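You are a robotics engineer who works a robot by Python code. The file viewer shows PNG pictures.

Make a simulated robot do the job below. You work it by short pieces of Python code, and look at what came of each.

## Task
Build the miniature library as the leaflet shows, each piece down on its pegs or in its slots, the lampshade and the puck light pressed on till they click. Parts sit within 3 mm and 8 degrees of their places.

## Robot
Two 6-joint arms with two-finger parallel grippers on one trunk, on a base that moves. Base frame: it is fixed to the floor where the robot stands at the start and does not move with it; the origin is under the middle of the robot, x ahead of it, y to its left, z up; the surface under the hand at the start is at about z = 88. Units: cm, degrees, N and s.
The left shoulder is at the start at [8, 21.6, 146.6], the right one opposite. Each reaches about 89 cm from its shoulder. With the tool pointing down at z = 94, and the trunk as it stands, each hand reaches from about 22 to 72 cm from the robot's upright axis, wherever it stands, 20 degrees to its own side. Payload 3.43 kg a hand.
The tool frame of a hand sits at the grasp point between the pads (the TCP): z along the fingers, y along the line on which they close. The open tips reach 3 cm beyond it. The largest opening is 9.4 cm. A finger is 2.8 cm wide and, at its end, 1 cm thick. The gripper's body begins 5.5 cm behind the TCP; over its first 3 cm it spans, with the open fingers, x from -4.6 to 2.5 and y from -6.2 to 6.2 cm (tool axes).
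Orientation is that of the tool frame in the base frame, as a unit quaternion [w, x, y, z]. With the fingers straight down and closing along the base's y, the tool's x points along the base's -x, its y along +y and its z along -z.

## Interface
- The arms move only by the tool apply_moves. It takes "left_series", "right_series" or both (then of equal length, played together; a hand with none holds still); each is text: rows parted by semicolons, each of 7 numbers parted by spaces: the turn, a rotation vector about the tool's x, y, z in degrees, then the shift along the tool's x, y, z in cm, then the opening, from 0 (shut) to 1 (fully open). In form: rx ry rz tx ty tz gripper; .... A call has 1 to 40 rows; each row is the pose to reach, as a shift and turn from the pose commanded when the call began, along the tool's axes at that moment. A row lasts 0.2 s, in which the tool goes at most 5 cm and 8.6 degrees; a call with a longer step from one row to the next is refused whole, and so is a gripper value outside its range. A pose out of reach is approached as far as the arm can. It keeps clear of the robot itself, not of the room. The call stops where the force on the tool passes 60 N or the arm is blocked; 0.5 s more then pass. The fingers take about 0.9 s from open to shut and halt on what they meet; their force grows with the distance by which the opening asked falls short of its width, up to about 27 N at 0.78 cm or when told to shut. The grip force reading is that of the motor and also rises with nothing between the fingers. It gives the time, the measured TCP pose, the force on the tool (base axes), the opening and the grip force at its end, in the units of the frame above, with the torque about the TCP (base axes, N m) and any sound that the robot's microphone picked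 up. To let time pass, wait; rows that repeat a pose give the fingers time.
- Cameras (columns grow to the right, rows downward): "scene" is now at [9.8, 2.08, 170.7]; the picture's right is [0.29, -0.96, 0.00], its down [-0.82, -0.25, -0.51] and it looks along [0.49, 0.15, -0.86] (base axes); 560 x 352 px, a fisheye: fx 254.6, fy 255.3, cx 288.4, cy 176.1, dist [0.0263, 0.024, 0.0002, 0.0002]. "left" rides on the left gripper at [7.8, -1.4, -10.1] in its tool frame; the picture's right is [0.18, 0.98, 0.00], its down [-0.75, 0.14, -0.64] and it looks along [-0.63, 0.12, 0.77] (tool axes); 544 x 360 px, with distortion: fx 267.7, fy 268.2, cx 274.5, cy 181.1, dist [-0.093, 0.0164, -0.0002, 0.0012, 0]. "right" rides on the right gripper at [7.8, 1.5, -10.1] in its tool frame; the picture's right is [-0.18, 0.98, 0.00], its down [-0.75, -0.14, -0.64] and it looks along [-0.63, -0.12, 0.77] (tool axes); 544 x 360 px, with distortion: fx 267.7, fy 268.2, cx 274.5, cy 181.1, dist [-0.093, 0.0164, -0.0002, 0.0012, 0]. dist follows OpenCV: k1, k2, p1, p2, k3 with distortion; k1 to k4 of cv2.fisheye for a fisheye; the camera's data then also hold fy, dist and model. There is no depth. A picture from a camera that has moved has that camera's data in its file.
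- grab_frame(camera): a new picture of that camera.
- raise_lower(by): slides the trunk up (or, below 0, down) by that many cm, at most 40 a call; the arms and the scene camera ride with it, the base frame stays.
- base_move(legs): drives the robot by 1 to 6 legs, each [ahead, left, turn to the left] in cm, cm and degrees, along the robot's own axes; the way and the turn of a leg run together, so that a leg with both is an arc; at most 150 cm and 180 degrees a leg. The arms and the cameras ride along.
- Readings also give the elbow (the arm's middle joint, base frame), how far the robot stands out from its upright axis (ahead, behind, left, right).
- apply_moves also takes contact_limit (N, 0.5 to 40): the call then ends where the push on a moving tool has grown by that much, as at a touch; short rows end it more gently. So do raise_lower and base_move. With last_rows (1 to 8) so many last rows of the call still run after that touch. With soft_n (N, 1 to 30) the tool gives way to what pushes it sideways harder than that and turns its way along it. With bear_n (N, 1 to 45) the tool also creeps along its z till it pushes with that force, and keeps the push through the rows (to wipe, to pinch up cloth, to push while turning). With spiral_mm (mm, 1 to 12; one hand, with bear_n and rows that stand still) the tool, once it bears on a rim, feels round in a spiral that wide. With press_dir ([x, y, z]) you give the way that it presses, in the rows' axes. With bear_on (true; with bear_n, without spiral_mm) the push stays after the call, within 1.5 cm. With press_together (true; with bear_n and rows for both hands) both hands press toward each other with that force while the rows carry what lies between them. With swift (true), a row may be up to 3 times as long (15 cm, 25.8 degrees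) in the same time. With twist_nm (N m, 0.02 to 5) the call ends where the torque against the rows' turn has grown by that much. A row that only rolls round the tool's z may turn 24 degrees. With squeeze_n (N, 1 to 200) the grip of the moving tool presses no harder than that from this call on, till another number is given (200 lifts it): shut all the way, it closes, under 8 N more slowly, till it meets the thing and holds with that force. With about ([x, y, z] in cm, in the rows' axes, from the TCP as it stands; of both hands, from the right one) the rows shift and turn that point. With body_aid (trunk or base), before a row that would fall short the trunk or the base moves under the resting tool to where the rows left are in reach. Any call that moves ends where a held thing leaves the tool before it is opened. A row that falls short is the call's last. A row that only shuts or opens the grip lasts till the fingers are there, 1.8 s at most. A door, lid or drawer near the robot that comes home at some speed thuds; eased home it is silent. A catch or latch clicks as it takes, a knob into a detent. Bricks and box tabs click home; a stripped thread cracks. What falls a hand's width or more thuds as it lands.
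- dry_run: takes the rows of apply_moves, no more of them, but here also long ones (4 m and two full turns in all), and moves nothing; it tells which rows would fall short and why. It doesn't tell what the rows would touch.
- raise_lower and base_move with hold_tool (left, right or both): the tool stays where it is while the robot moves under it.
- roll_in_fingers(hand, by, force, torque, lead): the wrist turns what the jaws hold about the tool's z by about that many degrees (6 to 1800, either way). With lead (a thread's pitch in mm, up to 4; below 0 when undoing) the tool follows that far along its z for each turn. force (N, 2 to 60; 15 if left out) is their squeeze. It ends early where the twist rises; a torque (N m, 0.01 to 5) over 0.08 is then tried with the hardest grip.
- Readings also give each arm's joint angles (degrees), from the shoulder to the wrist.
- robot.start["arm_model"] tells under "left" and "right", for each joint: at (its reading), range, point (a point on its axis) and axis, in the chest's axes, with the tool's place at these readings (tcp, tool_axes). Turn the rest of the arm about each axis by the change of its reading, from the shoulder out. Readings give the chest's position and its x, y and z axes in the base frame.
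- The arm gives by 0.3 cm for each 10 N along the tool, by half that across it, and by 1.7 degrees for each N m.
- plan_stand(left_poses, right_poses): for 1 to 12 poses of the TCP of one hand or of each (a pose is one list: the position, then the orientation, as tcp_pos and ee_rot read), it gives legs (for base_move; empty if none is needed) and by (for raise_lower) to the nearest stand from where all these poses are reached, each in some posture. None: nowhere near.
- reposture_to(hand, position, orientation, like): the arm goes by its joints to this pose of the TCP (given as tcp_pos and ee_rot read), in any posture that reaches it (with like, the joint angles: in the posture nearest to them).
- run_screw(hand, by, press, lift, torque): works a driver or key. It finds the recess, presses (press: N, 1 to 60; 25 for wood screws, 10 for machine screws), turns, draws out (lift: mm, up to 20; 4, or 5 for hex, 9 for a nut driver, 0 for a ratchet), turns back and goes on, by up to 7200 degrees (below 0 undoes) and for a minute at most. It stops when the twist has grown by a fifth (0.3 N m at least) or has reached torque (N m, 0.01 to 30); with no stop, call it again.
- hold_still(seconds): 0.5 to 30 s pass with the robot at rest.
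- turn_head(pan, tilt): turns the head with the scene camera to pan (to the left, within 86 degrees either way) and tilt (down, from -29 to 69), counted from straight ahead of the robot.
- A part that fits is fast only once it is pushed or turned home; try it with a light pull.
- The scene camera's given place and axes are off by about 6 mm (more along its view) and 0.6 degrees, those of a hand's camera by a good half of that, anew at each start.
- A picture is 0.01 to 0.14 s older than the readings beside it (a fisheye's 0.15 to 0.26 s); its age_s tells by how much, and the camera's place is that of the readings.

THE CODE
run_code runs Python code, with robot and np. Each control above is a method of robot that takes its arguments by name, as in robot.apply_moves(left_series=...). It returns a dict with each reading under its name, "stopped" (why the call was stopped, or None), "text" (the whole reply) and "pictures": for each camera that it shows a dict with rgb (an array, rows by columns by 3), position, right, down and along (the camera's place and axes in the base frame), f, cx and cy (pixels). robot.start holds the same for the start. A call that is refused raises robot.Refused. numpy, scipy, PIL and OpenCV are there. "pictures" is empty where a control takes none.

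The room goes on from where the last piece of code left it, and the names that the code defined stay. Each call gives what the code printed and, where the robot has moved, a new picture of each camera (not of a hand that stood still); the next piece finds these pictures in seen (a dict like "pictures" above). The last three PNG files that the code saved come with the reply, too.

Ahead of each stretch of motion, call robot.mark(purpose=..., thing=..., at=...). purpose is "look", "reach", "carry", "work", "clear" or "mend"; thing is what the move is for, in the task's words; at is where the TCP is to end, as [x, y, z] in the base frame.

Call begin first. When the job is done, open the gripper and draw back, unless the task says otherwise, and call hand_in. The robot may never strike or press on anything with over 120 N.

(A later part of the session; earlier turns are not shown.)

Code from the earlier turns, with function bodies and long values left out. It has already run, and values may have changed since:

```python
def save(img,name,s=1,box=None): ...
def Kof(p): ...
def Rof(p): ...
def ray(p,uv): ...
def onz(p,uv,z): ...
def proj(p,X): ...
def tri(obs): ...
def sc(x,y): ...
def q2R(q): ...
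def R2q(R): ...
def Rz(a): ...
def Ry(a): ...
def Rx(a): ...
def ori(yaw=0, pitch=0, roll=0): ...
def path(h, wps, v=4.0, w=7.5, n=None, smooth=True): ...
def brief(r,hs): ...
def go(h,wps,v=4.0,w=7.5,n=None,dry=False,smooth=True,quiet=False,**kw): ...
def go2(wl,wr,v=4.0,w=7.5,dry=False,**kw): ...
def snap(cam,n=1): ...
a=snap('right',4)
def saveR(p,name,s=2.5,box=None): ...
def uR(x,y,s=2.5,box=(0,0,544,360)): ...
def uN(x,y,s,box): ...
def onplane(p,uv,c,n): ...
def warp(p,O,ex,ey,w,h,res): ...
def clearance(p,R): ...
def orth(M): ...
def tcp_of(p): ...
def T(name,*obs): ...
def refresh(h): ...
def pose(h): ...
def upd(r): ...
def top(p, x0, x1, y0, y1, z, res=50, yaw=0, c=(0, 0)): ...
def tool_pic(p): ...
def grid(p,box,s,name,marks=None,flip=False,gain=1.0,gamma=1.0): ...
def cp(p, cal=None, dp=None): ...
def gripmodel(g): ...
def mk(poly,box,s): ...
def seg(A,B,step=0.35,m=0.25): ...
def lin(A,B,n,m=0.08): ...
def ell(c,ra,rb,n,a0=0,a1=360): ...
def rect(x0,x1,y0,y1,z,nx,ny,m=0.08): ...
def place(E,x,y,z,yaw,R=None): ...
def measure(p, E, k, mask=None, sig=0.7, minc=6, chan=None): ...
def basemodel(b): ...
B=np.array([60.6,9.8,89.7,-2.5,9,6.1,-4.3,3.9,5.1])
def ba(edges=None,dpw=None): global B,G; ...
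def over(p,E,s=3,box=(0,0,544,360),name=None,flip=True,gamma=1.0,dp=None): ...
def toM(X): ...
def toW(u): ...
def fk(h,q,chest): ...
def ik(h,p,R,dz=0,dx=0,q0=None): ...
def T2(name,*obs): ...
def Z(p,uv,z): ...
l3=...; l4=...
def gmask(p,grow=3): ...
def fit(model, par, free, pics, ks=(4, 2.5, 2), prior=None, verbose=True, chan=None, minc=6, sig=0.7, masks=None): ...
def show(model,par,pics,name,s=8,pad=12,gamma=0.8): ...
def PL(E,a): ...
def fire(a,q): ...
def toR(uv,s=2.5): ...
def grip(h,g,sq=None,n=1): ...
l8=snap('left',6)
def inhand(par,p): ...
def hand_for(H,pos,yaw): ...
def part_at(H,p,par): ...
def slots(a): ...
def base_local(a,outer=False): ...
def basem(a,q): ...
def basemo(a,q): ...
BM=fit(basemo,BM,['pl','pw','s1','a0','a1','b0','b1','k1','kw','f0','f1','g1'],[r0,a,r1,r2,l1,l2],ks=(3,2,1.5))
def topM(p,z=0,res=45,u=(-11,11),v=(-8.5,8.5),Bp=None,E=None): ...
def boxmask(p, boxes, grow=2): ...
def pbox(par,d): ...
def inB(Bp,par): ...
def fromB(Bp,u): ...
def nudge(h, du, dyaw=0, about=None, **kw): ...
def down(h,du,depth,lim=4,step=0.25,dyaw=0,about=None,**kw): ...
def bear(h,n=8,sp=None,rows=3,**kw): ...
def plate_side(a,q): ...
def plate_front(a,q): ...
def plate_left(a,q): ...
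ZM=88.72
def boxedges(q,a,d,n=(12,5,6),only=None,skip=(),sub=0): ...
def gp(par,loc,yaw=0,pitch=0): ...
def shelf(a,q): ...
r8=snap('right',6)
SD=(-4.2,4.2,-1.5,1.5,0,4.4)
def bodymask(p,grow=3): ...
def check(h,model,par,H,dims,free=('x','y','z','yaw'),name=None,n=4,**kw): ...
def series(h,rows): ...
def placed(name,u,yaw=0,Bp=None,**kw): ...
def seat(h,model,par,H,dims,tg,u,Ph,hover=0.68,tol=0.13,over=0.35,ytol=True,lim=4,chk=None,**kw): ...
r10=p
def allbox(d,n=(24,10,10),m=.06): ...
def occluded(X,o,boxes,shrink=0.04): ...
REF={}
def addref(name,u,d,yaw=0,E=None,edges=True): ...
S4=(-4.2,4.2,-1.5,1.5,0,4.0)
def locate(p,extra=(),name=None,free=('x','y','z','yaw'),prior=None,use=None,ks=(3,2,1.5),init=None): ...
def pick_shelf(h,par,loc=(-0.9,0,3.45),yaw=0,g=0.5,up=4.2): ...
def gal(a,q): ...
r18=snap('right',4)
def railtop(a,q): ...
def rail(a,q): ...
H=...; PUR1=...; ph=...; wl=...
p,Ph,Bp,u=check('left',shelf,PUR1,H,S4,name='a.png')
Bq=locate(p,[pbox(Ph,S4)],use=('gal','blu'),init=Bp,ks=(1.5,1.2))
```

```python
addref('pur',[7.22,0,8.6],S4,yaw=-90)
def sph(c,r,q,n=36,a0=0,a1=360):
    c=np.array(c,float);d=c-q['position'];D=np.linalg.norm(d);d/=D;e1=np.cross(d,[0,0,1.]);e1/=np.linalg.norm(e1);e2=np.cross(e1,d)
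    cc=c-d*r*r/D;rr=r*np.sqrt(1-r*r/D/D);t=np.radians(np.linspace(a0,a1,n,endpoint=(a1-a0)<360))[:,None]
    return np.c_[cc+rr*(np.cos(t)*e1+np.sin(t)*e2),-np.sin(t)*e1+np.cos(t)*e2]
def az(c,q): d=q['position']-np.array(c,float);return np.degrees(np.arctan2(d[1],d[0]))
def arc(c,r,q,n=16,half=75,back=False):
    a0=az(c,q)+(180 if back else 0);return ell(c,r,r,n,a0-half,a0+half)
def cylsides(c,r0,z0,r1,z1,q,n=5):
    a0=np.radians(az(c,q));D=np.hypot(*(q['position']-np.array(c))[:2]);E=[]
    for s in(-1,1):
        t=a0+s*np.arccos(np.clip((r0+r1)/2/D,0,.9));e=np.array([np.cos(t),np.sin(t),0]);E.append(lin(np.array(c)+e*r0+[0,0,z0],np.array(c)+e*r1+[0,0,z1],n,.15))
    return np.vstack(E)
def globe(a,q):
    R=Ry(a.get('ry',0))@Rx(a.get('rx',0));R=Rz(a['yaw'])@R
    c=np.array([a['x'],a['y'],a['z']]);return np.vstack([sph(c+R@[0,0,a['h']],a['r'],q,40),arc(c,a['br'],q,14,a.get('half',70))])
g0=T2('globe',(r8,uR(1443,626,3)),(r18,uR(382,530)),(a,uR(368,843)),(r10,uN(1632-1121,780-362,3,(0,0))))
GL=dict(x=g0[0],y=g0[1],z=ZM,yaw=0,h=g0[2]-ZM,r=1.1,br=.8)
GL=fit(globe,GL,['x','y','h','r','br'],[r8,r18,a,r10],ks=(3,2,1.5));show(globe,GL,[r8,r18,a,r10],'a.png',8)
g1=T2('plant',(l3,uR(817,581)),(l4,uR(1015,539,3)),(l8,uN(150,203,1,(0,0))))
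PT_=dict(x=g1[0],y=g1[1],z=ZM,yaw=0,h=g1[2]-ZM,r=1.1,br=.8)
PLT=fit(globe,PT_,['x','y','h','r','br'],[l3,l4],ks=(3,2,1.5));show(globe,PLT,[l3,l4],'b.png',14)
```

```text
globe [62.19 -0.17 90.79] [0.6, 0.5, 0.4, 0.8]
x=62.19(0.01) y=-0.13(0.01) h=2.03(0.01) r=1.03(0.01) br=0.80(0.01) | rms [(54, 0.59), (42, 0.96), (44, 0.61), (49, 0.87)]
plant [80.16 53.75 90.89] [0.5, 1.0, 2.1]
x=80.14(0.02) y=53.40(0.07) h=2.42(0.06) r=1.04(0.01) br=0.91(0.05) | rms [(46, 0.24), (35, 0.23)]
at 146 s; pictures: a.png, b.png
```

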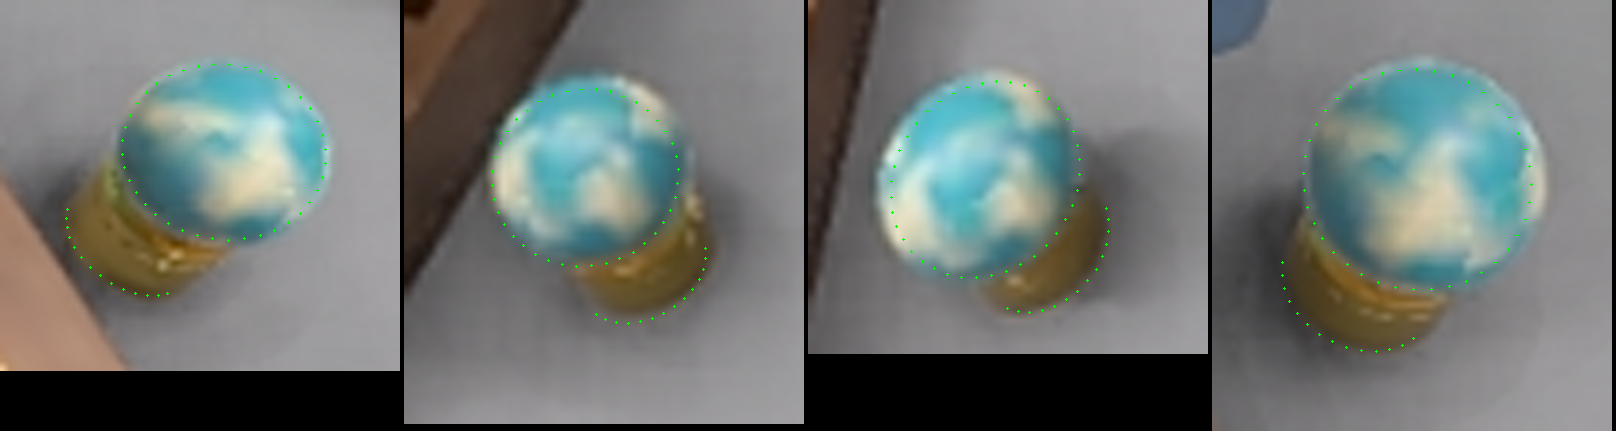

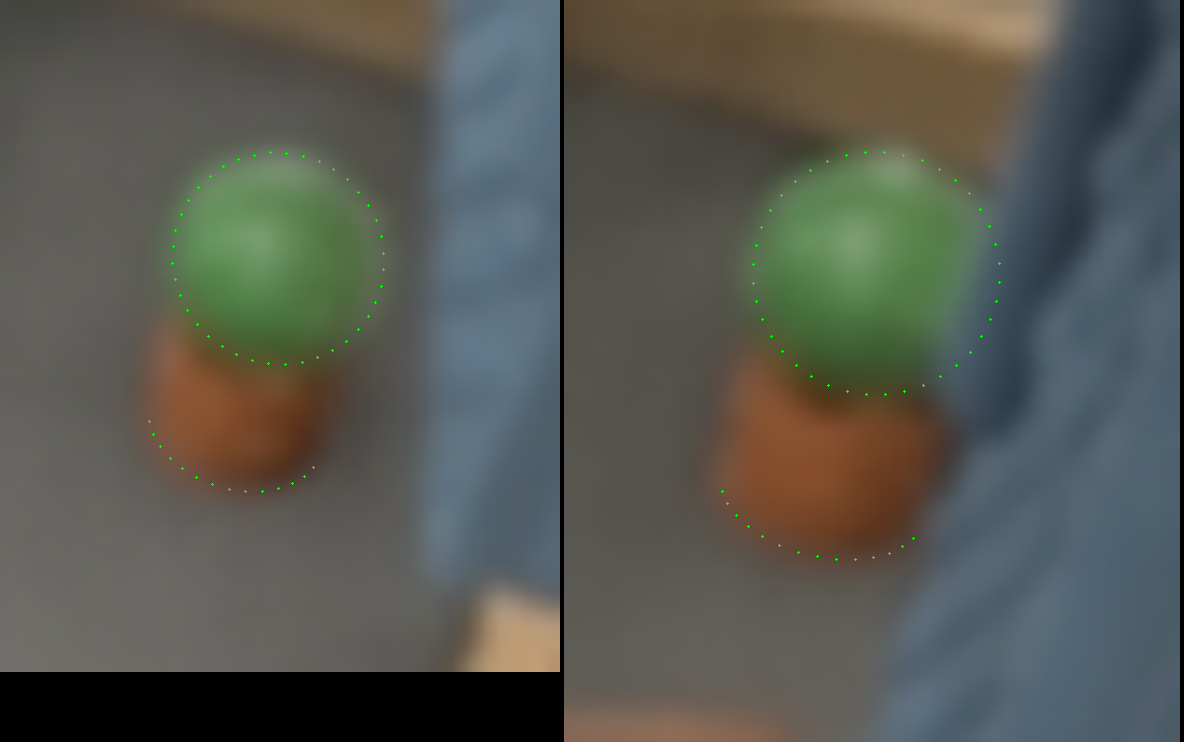

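```python
GL.update(r=1.1,h=2.1,br=.82)
robot.mark(purpose='clear',thing='purple bookcase',at=[70,30,106.5])
grip('left',0.4)
p0,Rn=pose('left')
def ballgrasp(par,yaw,pitch,loc=(-0.45,0,1.9)):
    R=ori(yaw,pitch);return np.array([par['x'],par['y'],par['z']+par['h']])-R@np.array(loc),R
pgR,RgR=ballgrasp(GL,90,20);print(pgR)
wl=[(p0+[0,0,2.4],Rn,0.42),((69,18,107.3),ori(0),0.42),((70,30,106.5),ori(110),0.42)]
wr=[((61,-9,100),ori(60,12),0.45),(pgR+[0,-1.2,4.5],RgR,0.42)]
r=go2(wl,wr,w=8,dry=True)
if 'every row' in r['text']:
    robot.mark(purpose='reach',thing='globe',at=list(pgR))
    go2(wl,wr,w=8)
    r19=snap('right',4);l26=snap('left',4);GL=fit(globe,GL,['x','y','r','h','br'],[r19],ks=(4,2,1.5),prior={'h':.05});show(globe,GL,[r19],'a.png',10,pad=25);saveR(r19,'b.png');saveR(l26,'c.png')
```

```text
left p [ 67.55   9.4  104.88] yaw/roll/pitch [-92.58   0.1    0.06] F [0.0, 0.3, -0.9] T [-0.02, -0.01, 0.03] w 3.74 gf 0.0
  t 146.4 stopped: None ["left joints allow a turn about the tool's z of: [90.0, -250.0]"]
[62.19 -1.2  92.45]
28 every row is in reach
left p [ 69.79  29.91 106.47] yaw/roll/pitch [110.22  -0.09  -0.02] F [0.1, 0.4, -0.9] T [0.06, 0.02, 0.02] w 3.94 gf 0.1
right p [62.09 -2.3  96.8 ] yaw/roll/pitch [90.07  0.24 19.98] F [0.3, 0.0, 0.1] T [0.01, 0.02, -0.01] w 4.0 gf 0.1
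  t 152.4 stopped: None ["left joints allow a turn about the tool's z of: [270.0, -70.0]", "right joints allow a turn about the tool's z of: [240.0, -100.0]"]
x=62.10(0.01) y=-0.01(0.05) r=1.09(0.01) h=2.03(0.05) br=0.86(0.04) | rms [(50, 0.2)]
at 152 s; pictures: scene, right, left, a.png, b.png, c.png
```

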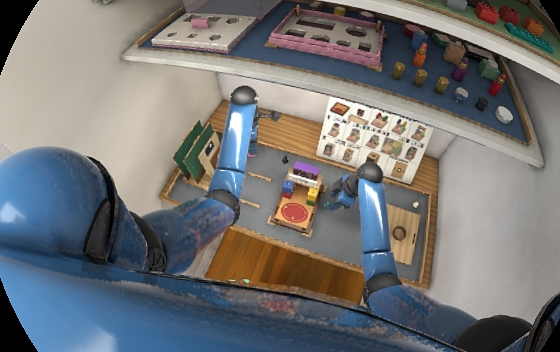

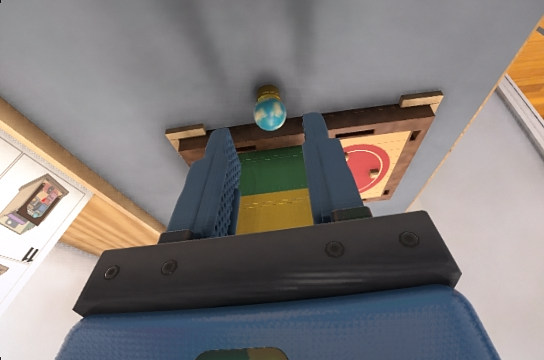

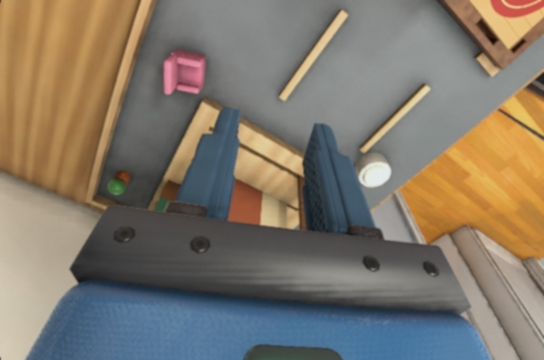

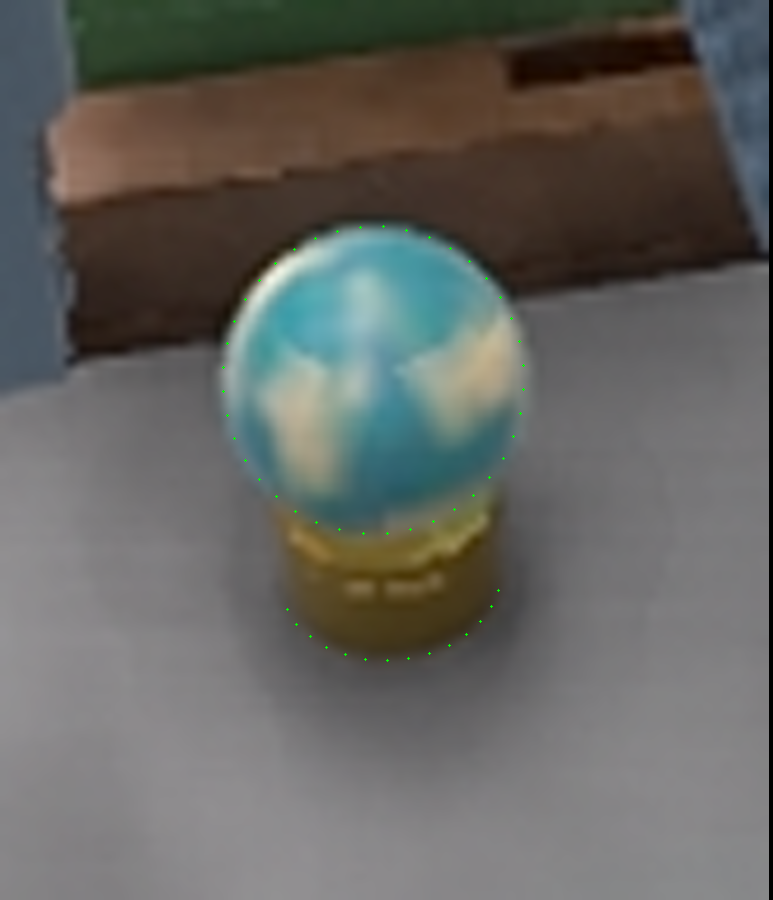

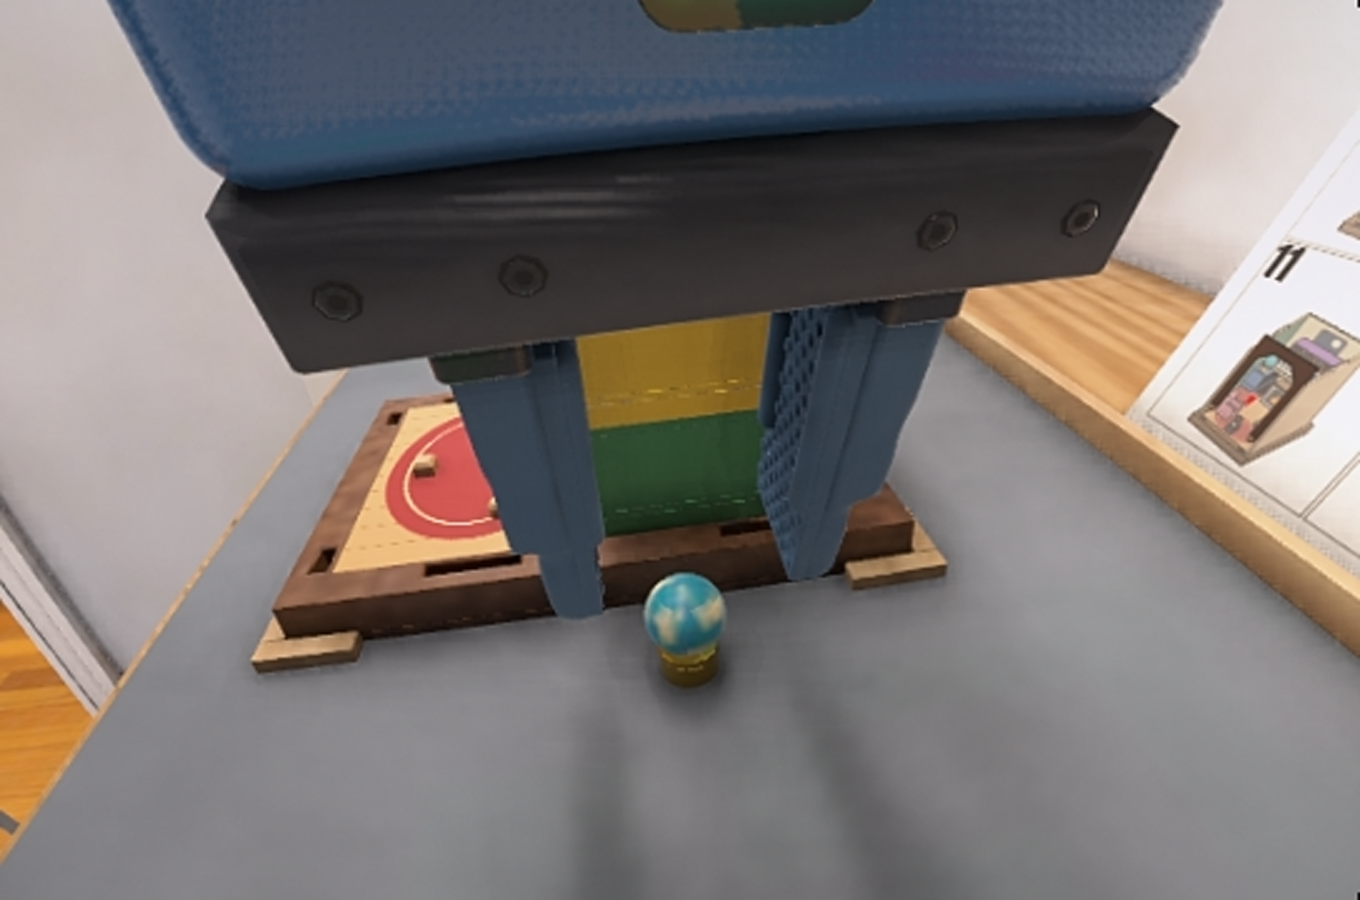

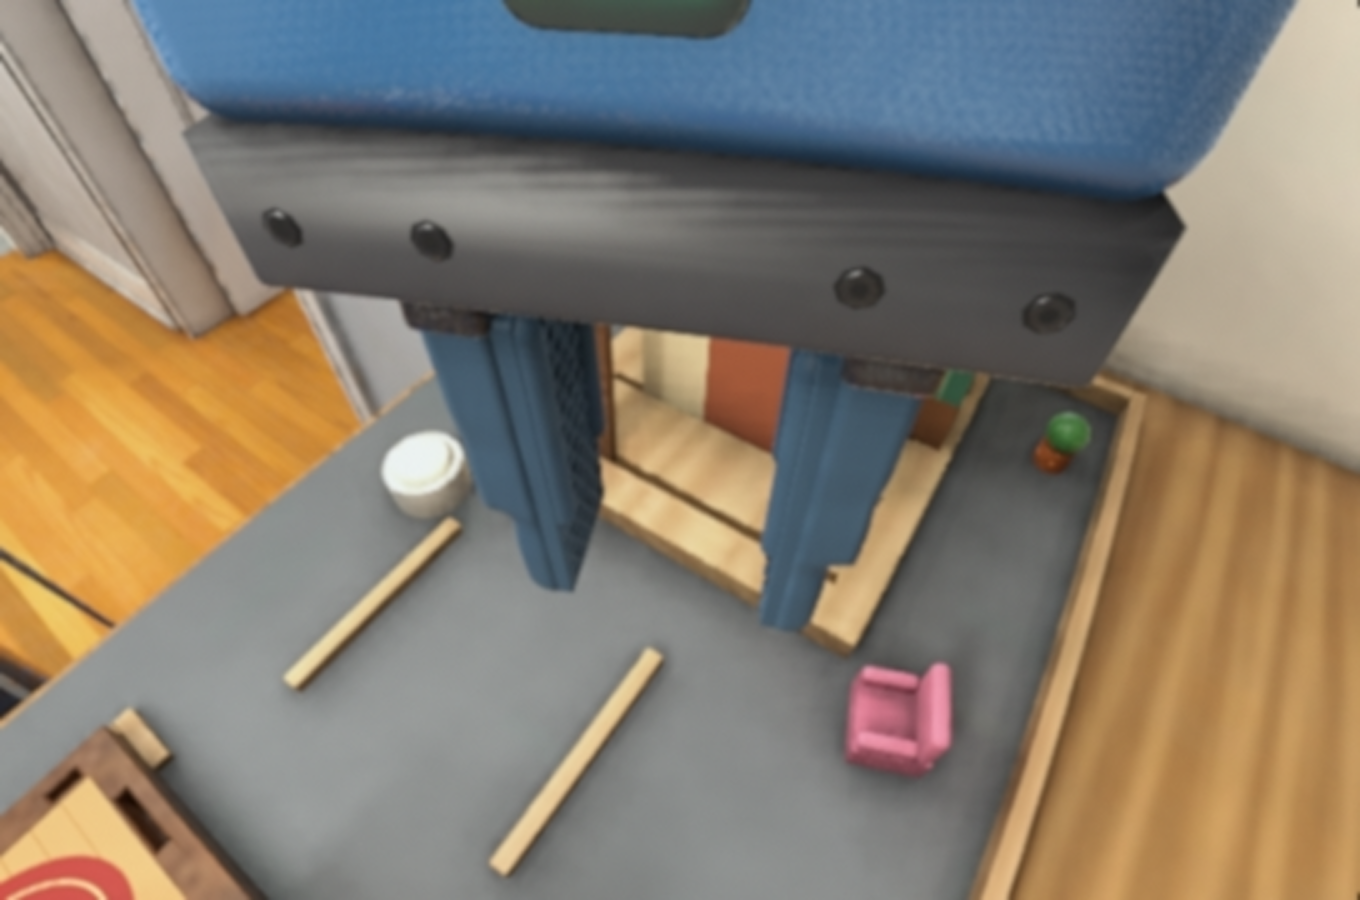

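```python
GL=fit(globe,dict(GL,h=2.08,r=1.1),['x','y','br'],[r19],ks=(2,1.5))
pgR,RgR=ballgrasp(GL,90,20);pgR=pgR+[0,0,0.05];print(pgR)
r=go('right',[(pgR+[0,-0.3,2.2],RgR,0.38),(pgR,RgR,0.35)],v=1.5,contact_limit=4)
r20=snap('right',4);g=fit(globe,GL,['x','y','z'],[r20],ks=(5,3,1.5));print(inhand(g,r20)[0],RgR.T@(np.array([g['x'],g['y'],g['z']+g['h']])-pose('right')[0]))
if not r['stopped']:
    grip('right',0,10);p=snap('right',6)
    GL1=fit(globe,g,['x','y','z','br'],[p],ks=(3,2,1.5),masks=[gmask(p,1)]);H=inhand(GL1,p);print(H[0]);show(globe,GL1,[p],'a.png',9,pad=25)
```

```text
x=62.10(0.01) y=-0.06(0.02) br=0.81(0.02) | rms [(50, 0.3)]
[62.1  -1.14 92.48]
right p [62.06 -1.08 92.54] yaw/roll/pitch [90.17  0.04 20.13] F [0.2, -0.7, 0.1] T [0.02, 0.02, 0.0] w 3.68 gf 0.1
  t 155.1 stopped: None ["right joints allow a turn about the tool's z of: [240.0, -90.0]"]
x=62.07(0.01) y=0.10(0.05) z=88.65(0.03) | rms [(53, 0.22)]
[ 0.23 -0.01  4.06] [-0.49 -0.    2.1 ]
right p [62.11 -1.1  92.66] yaw/roll/pitch [90.05  0.2  20.16] F [-0.9, -0.4, 0.8] T [0.02, 0.03, 0.01] w 2.08 gf 8.0
  t 156.8 stopped: None ["right joints allow a turn about the tool's z of: [240.0, -90.0]"]
x=62.19(0.02) y=0.21(0.09) z=88.63(0.06) br=0.87(0.02) | rms [(31, 0.2)]
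[ 0.16 -0.09  4.23]
at 157 s; pictures: scene, right, a.png
```

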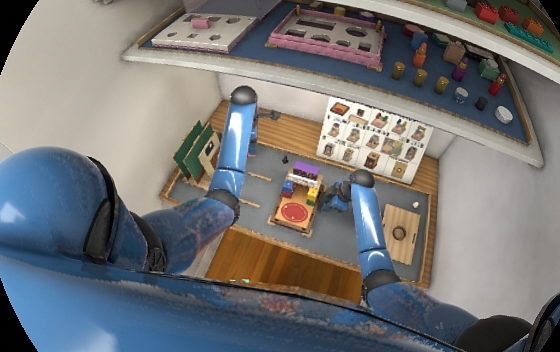

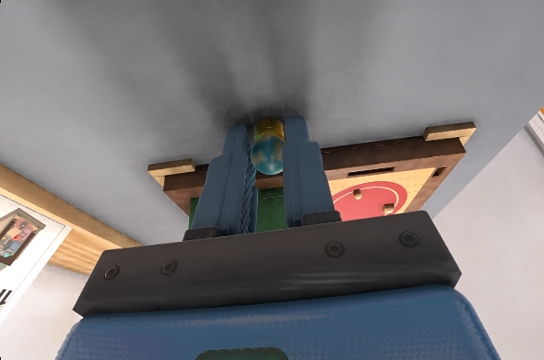

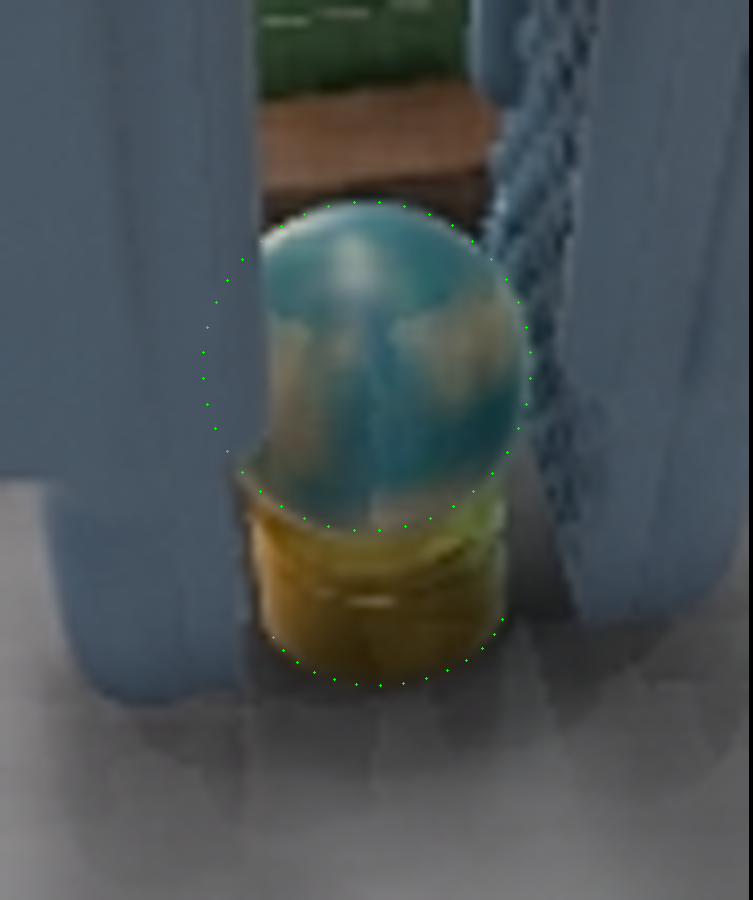

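```python
pG=p
REF_all=dict(REF)
def with_ref(names):
    REF.clear();REF.update({k:REF_all[k] for k in names})
res_=[]
for q,names in ((r8,['fire']),(r10,['fire','red']),(r18,['fire','red','grn','blu','yel','gal']),(r19,list(REF_all)),(r20,list(REF_all)),(pG,list(REF_all))):
    with_ref(names)
    ex=[pbox(GL,(-1.1,1.1,-1.1,1.1,0,3.2))]+([(toW([4.3,4.45,1.2]),B[3],SD)] if q is r8 else [])+([(toW([4.4,-4.48,0]),B[3],SD)] if q is r10 else [])
    Bq=locate(q,ex)
    g=fit(globe,dict(GL,z=Bq['z']-1.8,h=2.08,r=1.1,br=.83),['x','y'],[q],ks=(4,2,1.5),verbose=False,masks=[gmask(q,1)]);print('   globe in plate',inB(Bq,g)[:3],' in hand',inhand(g,q)[0] if q in(r20,pG) else '') if False else None
    print('   globe in plate',inB(Bq,g)[:3],' in hand',inhand(g,q)[0]);res_.append((Bq,g))
with_ref(list(REF_all))
```

```text
x=60.41(0.01) y=9.99(0.01) z=90.45(0.01) yaw=-2.64(0.06) | rms [(150, 0.4)]
   globe in plate [  2.23 -10.07  -1.8 ]  in hand [  1.12 -14.55   6.7 ]
x=60.44(0.01) y=9.97(0.00) z=90.46(0.01) yaw=-2.41(0.04) | rms [(168, 0.2)]
   globe in plate [  2.21 -10.12  -1.8 ]  in hand [ 1.12 -5.71  5.2 ]
x=60.41(0.01) y=9.92(0.02) z=90.65(0.01) yaw=-2.65(0.06) | rms [(376, 0.43)]
   globe in plate [  2.31 -10.07  -1.8 ]  in hand [-7.13  9.81 12.16]
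x=60.35(0.01) y=10.13(0.03) z=90.52(0.02) yaw=-2.49(0.10) | rms [(198, 0.21)]
   globe in plate [  2.18 -10.09  -1.8 ]  in hand [ 0.65 -0.04  8.37]
x=60.25(0.02) y=10.17(0.04) z=90.56(0.02) yaw=-2.48(0.16) | rms [(93, 0.2)]
   globe in plate [  2.24 -10.12  -1.8 ]  in hand [0.32 0.01 3.91]
x=60.34(0.02) y=10.18(0.04) z=90.61(0.02) yaw=-2.75(0.16) | rms [(107, 0.19)]
   globe in plate [  2.3  -10.12  -1.8 ]  in hand [ 0.33 -0.06  3.97]
at 157 s; pictures: none, as the robot has not moved
```

```python
H=(np.array([0.34,-0.05,3.96]),ori(0,20.15).T);GL1=dict(GL,h=2.08,r=1.1,br=.83)
GB=(-1.1,1.1,-1.1,1.1,0,3.2)
ph,Rh=hand_for(H,toW([1.6,4.48,9.2]),B[3]);p0,Rn=pose('right');print(ph)
wr=[(p0+[0,-0.6,5],Rn),((58.5,-1,103.5),ori(65,20)),((58.3,8,104.3),ori(22,20)),(ph+[-0.8,0,0.6],Rh),(ph,Rh)]
def checkg(h,model,par,H,dims,name=None,use=None,n=5,free=('x','y'),**kw):
    p=snap(h,n);Ph=part_at(H,p,par)
    Ph=fit(model,Ph,list(free),[p],ks=(2,1.5),masks=[gmask(p,1)],prior={'x':.2,'y':.2,'z':.06,'yaw':1,'rx':3,'ry':3})
    Bp=locate(p,[pbox(Ph,dims)],name);u=inB(Bp,Ph);print('part in plate frame',u,'tilt %.1f %.1f'%(Ph['rx'],Ph['ry']),' by readings',inB(BM,Ph),'hand',inhand(Ph,p)[0])
    if use:
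        Bq=locate(p,[pbox(Ph,dims)],use=use,init=Bp,ks=(1.5,1.2),free=('x','y','z'),verbose=False) if False else locate(p,[pbox(Ph,dims)],use=use,init=Bp,ks=(1.5,1.2),free=('x','y','z'))
        print('  by',use,inB(Bq,Ph));u=(u+inB(Bq,Ph))/2
    return p,Ph,Bp,u
r=go('right',wr,w=8,dry=True)
if 'every row' in r['text']:
    robot.mark(purpose='carry',thing='globe',at=list(ph))
    go('right',wr,w=8,v=3.5)
    p,Ph,Bp,u=checkg('right',globe,GL1,H,GB,name='b.png',use=('blu','red'));show(globe,Ph,[p],'a.png',8,pad=35)
```

```text
[ 61.23  14.56 103.59]
15 every row is in reach
right p [ 61.22  14.61 103.54] yaw/roll/pitch [-2.99 -0.21 20.38] F [0.1, 0.3, -0.3] T [0.0, -0.03, 0.0] w 2.08 gf 7.9
  t 160.5 stopped: None ["right joints allow a turn about the tool's z of: [120.0, -220.0]"]
x=62.27(0.02) y=14.51(0.02) | rms [(32, 0.78)]
x=60.43(0.01) y=10.21(0.01) z=90.59(0.01) yaw=-2.76(0.05) | rms [(432, 0.41)]
part in plate frame [ 1.63  4.39  9.12 -0.22] tilt -0.2 -0.2  by readings [ 1.59  4.53  9.15 -0.28] hand [ 0.35 -0.03  3.96]
x=60.34(0.02) y=10.22(0.01) z=90.70(0.03) | rms [(137, 0.2)]
  by ('blu', 'red') [ 1.71  4.38  9.01 -0.22]
at 160 s; pictures: scene, right, b.png, a.png
```

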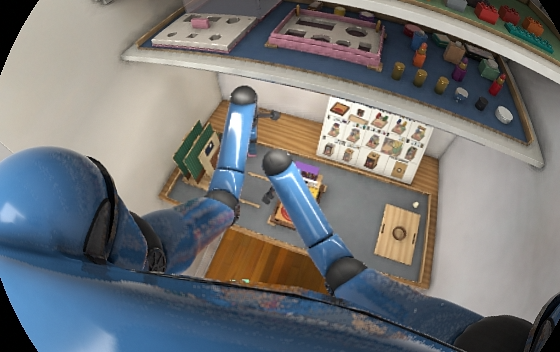

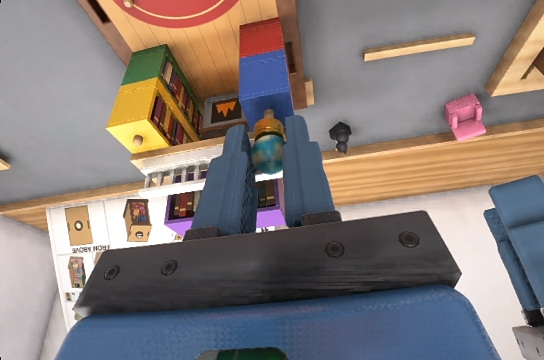

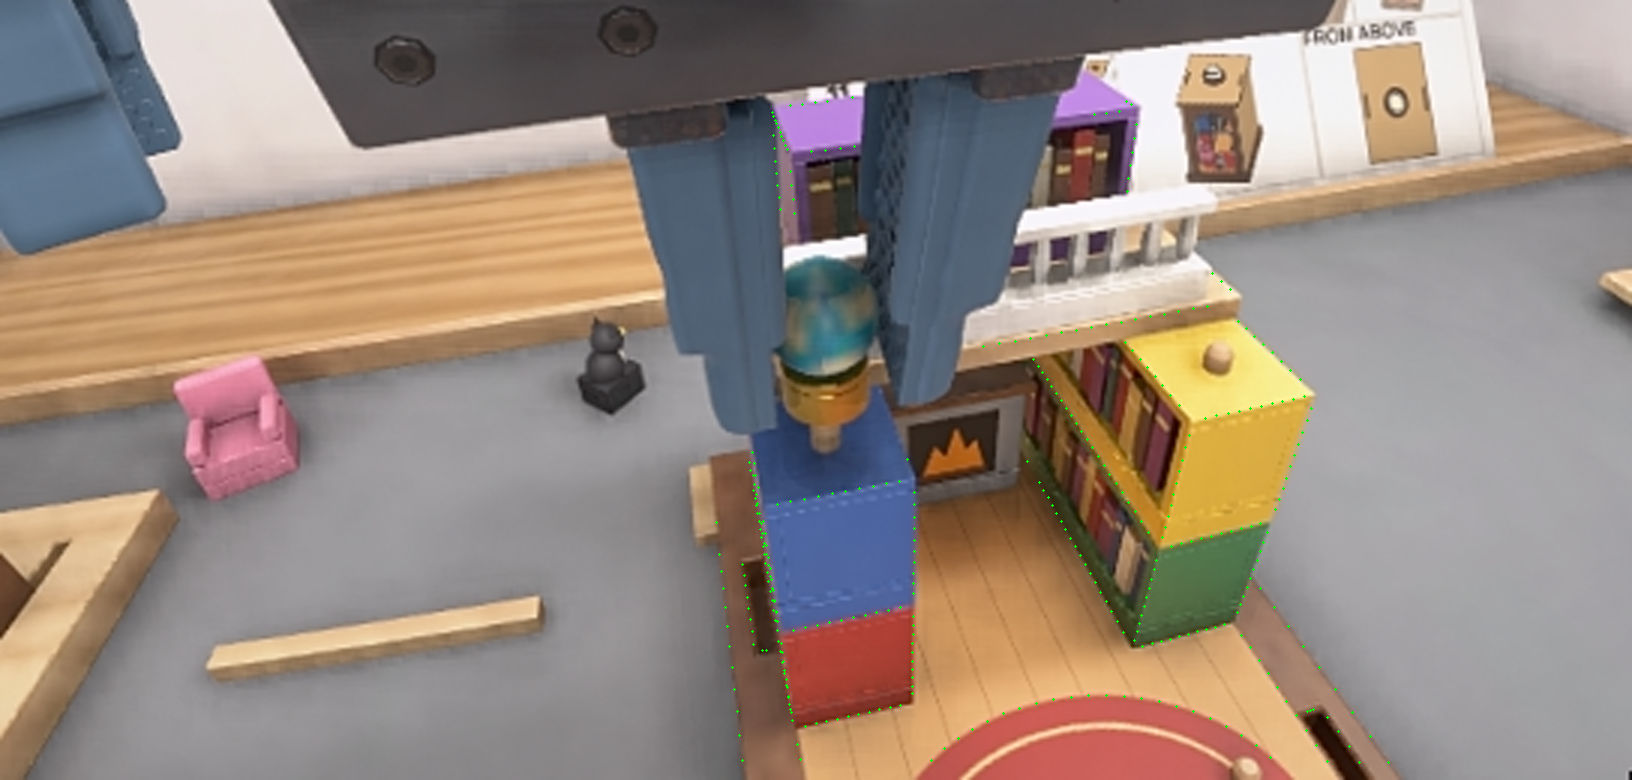

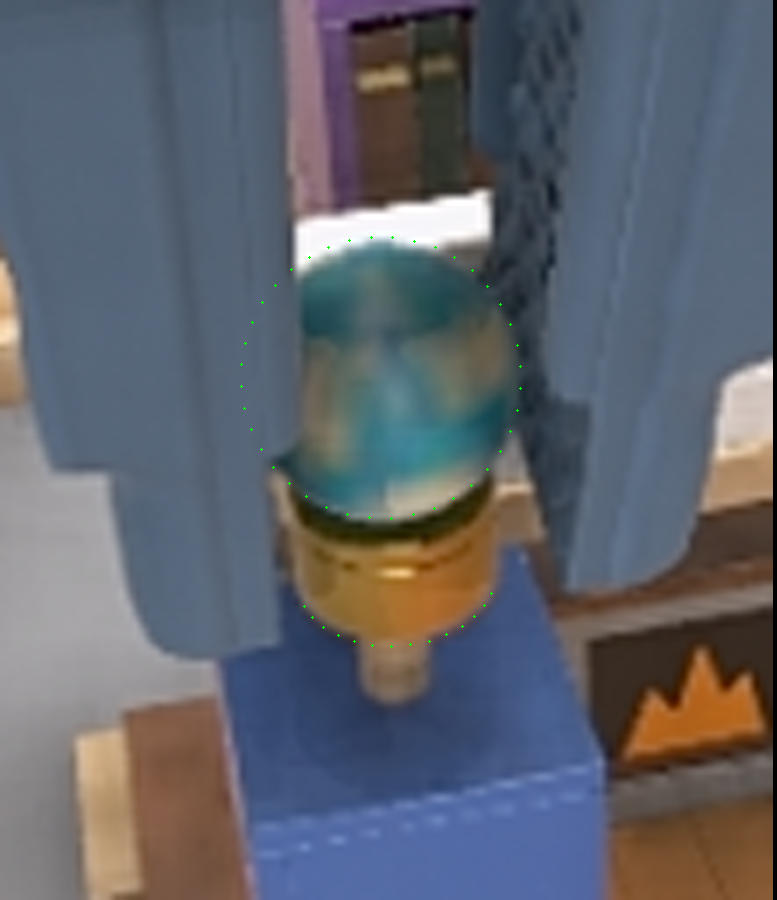

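```python
p,Ph,Bp,u=seat('right',globe,GL1,H,GB,[1.6,4.48,8.0,0],u,Ph,hover=0.68,lim=3,over=0.2,ytol=False,chk=checkg,use=('blu','red'),tol=0.11)
show(globe,Ph,[p],'b.png',8,pad=35)
```

```text
right p [ 61.19  14.74 103.19] yaw/roll/pitch [-2.76 -0.35 20.55] F [-0.2, 0.5, 0.1] T [0.01, 0.01, 0.01] w 2.08 gf 8.0
  t 161.2 stopped: None ["right joints allow a turn about the tool's z of: [120.0, -220.0]"]
x=62.26(0.02) y=14.63(0.01) | rms [(30, 0.56)]
x=60.44(0.01) y=10.04(0.01) z=90.63(0.01) yaw=-2.55(0.04) | rms [(425, 0.37)]
part in plate frame [ 1.61  4.67  8.74 -0.21] tilt -0.4 -0.4  by readings [ 1.58  4.66  8.81 -0.06] hand [ 0.34 -0.03  3.96]
x=60.38(0.02) y=10.06(0.01) z=90.70(0.03) | rms [(129, 0.16)]
  by ('blu', 'red') [ 1.68  4.65  8.66 -0.21]
NOT LOWERED
at 161 s; pictures: scene, right, b.png
```

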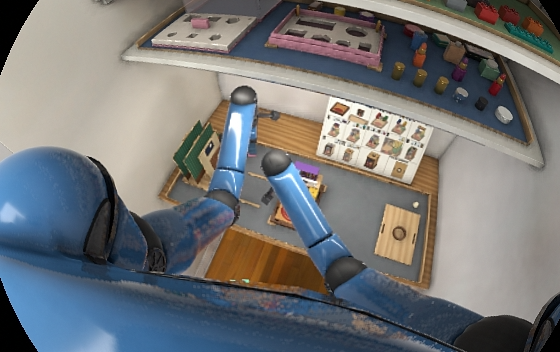

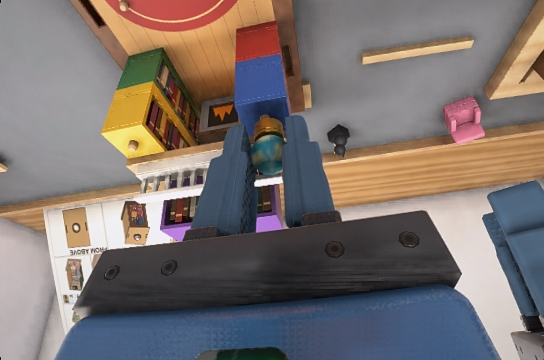

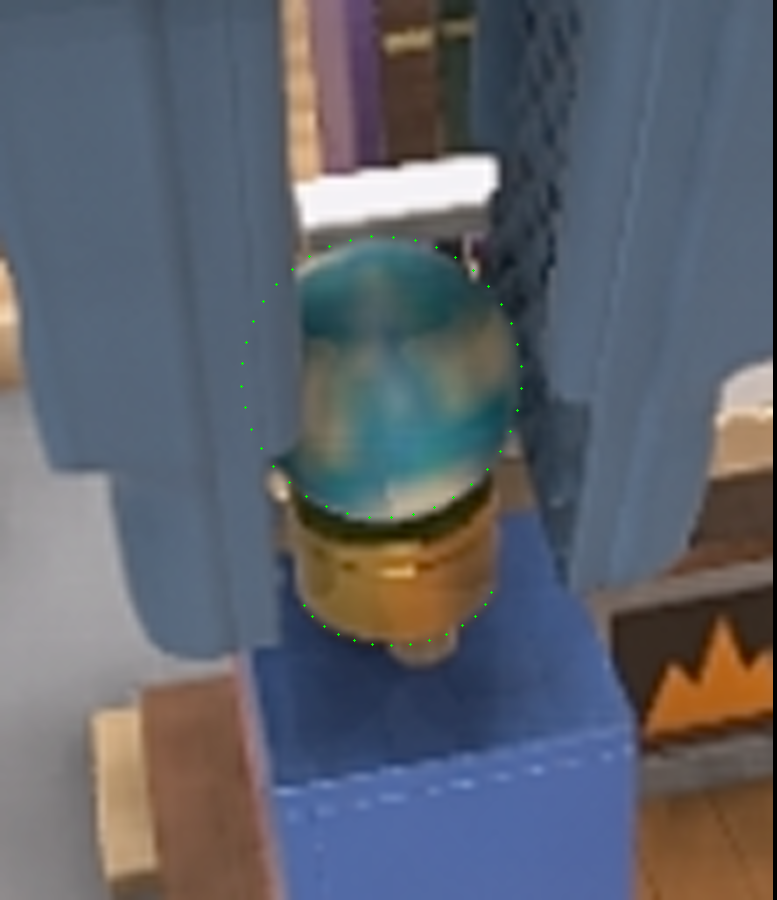

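```python
tg=np.array([1.6,4.48,8.0])
nudge('right',[(tg[0]-u[0])*.8,(tg[1]-u[1])*.85,-0.08])
p,Ph,Bp,u=checkg('right',globe,GL1,H,GB,use=('blu','red'))
if np.abs(tg[:2]-u[:2]).max()<0.11:
    down('right',(tg[:2]-u[:2])*0.6,u[2]-8+0.2,lim=3,step=0.2)
    p,Ph,Bp,u=checkg('right',globe,GL1,H,GB,use=('blu','red'))
show(globe,Ph,[p],'b.png',8,pad=35)
```

```text
right p [ 61.17  14.43 103.  ] yaw/roll/pitch [-2.93 -0.23 20.58] F [-0.1, -0.6, -0.6] T [-0.01, -0.01, -0.02] w 2.08 gf 8.1
  t 161.9 stopped: None ["right joints allow a turn about the tool's z of: [120.0, -220.0]"]
x=62.22(0.01) y=14.34(0.02) | rms [(34, 0.41)]
x=60.45(0.01) y=9.94(0.01) z=90.54(0.01) yaw=-2.75(0.04) | rms [(423, 0.34)]
part in plate frame [ 1.55  4.48  8.63 -0.18] tilt -0.2 -0.4  by readings [ 1.55  4.36  8.61 -0.22] hand [ 0.36 -0.02  3.95]
x=60.40(0.02) y=9.95(0.01) z=90.59(0.03) | rms [(133, 0.27)]
  by ('blu', 'red') [ 1.6   4.47  8.58 -0.18]
right p [ 61.12  14.59 102.43] yaw/roll/pitch [-2.89 -0.14 20.49] F [0.4, -1.7, 0.8] T [0.0, 0.0, 0.0] w 2.08 gf 8.0
  t 163.9 stopped: stopped in row 5 (right hand): the force on the tool changed by as much as was asked; the commanded pose now lies on the row's line, as far along as the tool got ["right joints allow a turn about the tool's z of: [120.0, -220.0]", "stopped in row 5 (right hand): the force on the tool changed by as much as was asked; the commanded pose now lies on the row's line, as far along as the tool got"]
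x=62.17(0.01) y=14.49(0.02) | rms [(33, 0.48)]
x=60.39(0.01) y=10.10(0.01) z=90.60(0.01) yaw=-2.70(0.04) | rms [(405, 0.39)]
part in plate frame [ 1.58  4.47  8.   -0.19] tilt -0.1 -0.3  by readings [ 1.5   4.51  8.04 -0.19] hand [ 0.35 -0.04  3.95]
x=60.33(0.02) y=10.11(0.01) z=90.67(0.03) | rms [(122, 0.25)]
  by ('blu', 'red') [ 1.63  4.47  7.93 -0.19]
at 164 s; pictures: scene, right, b.png
```

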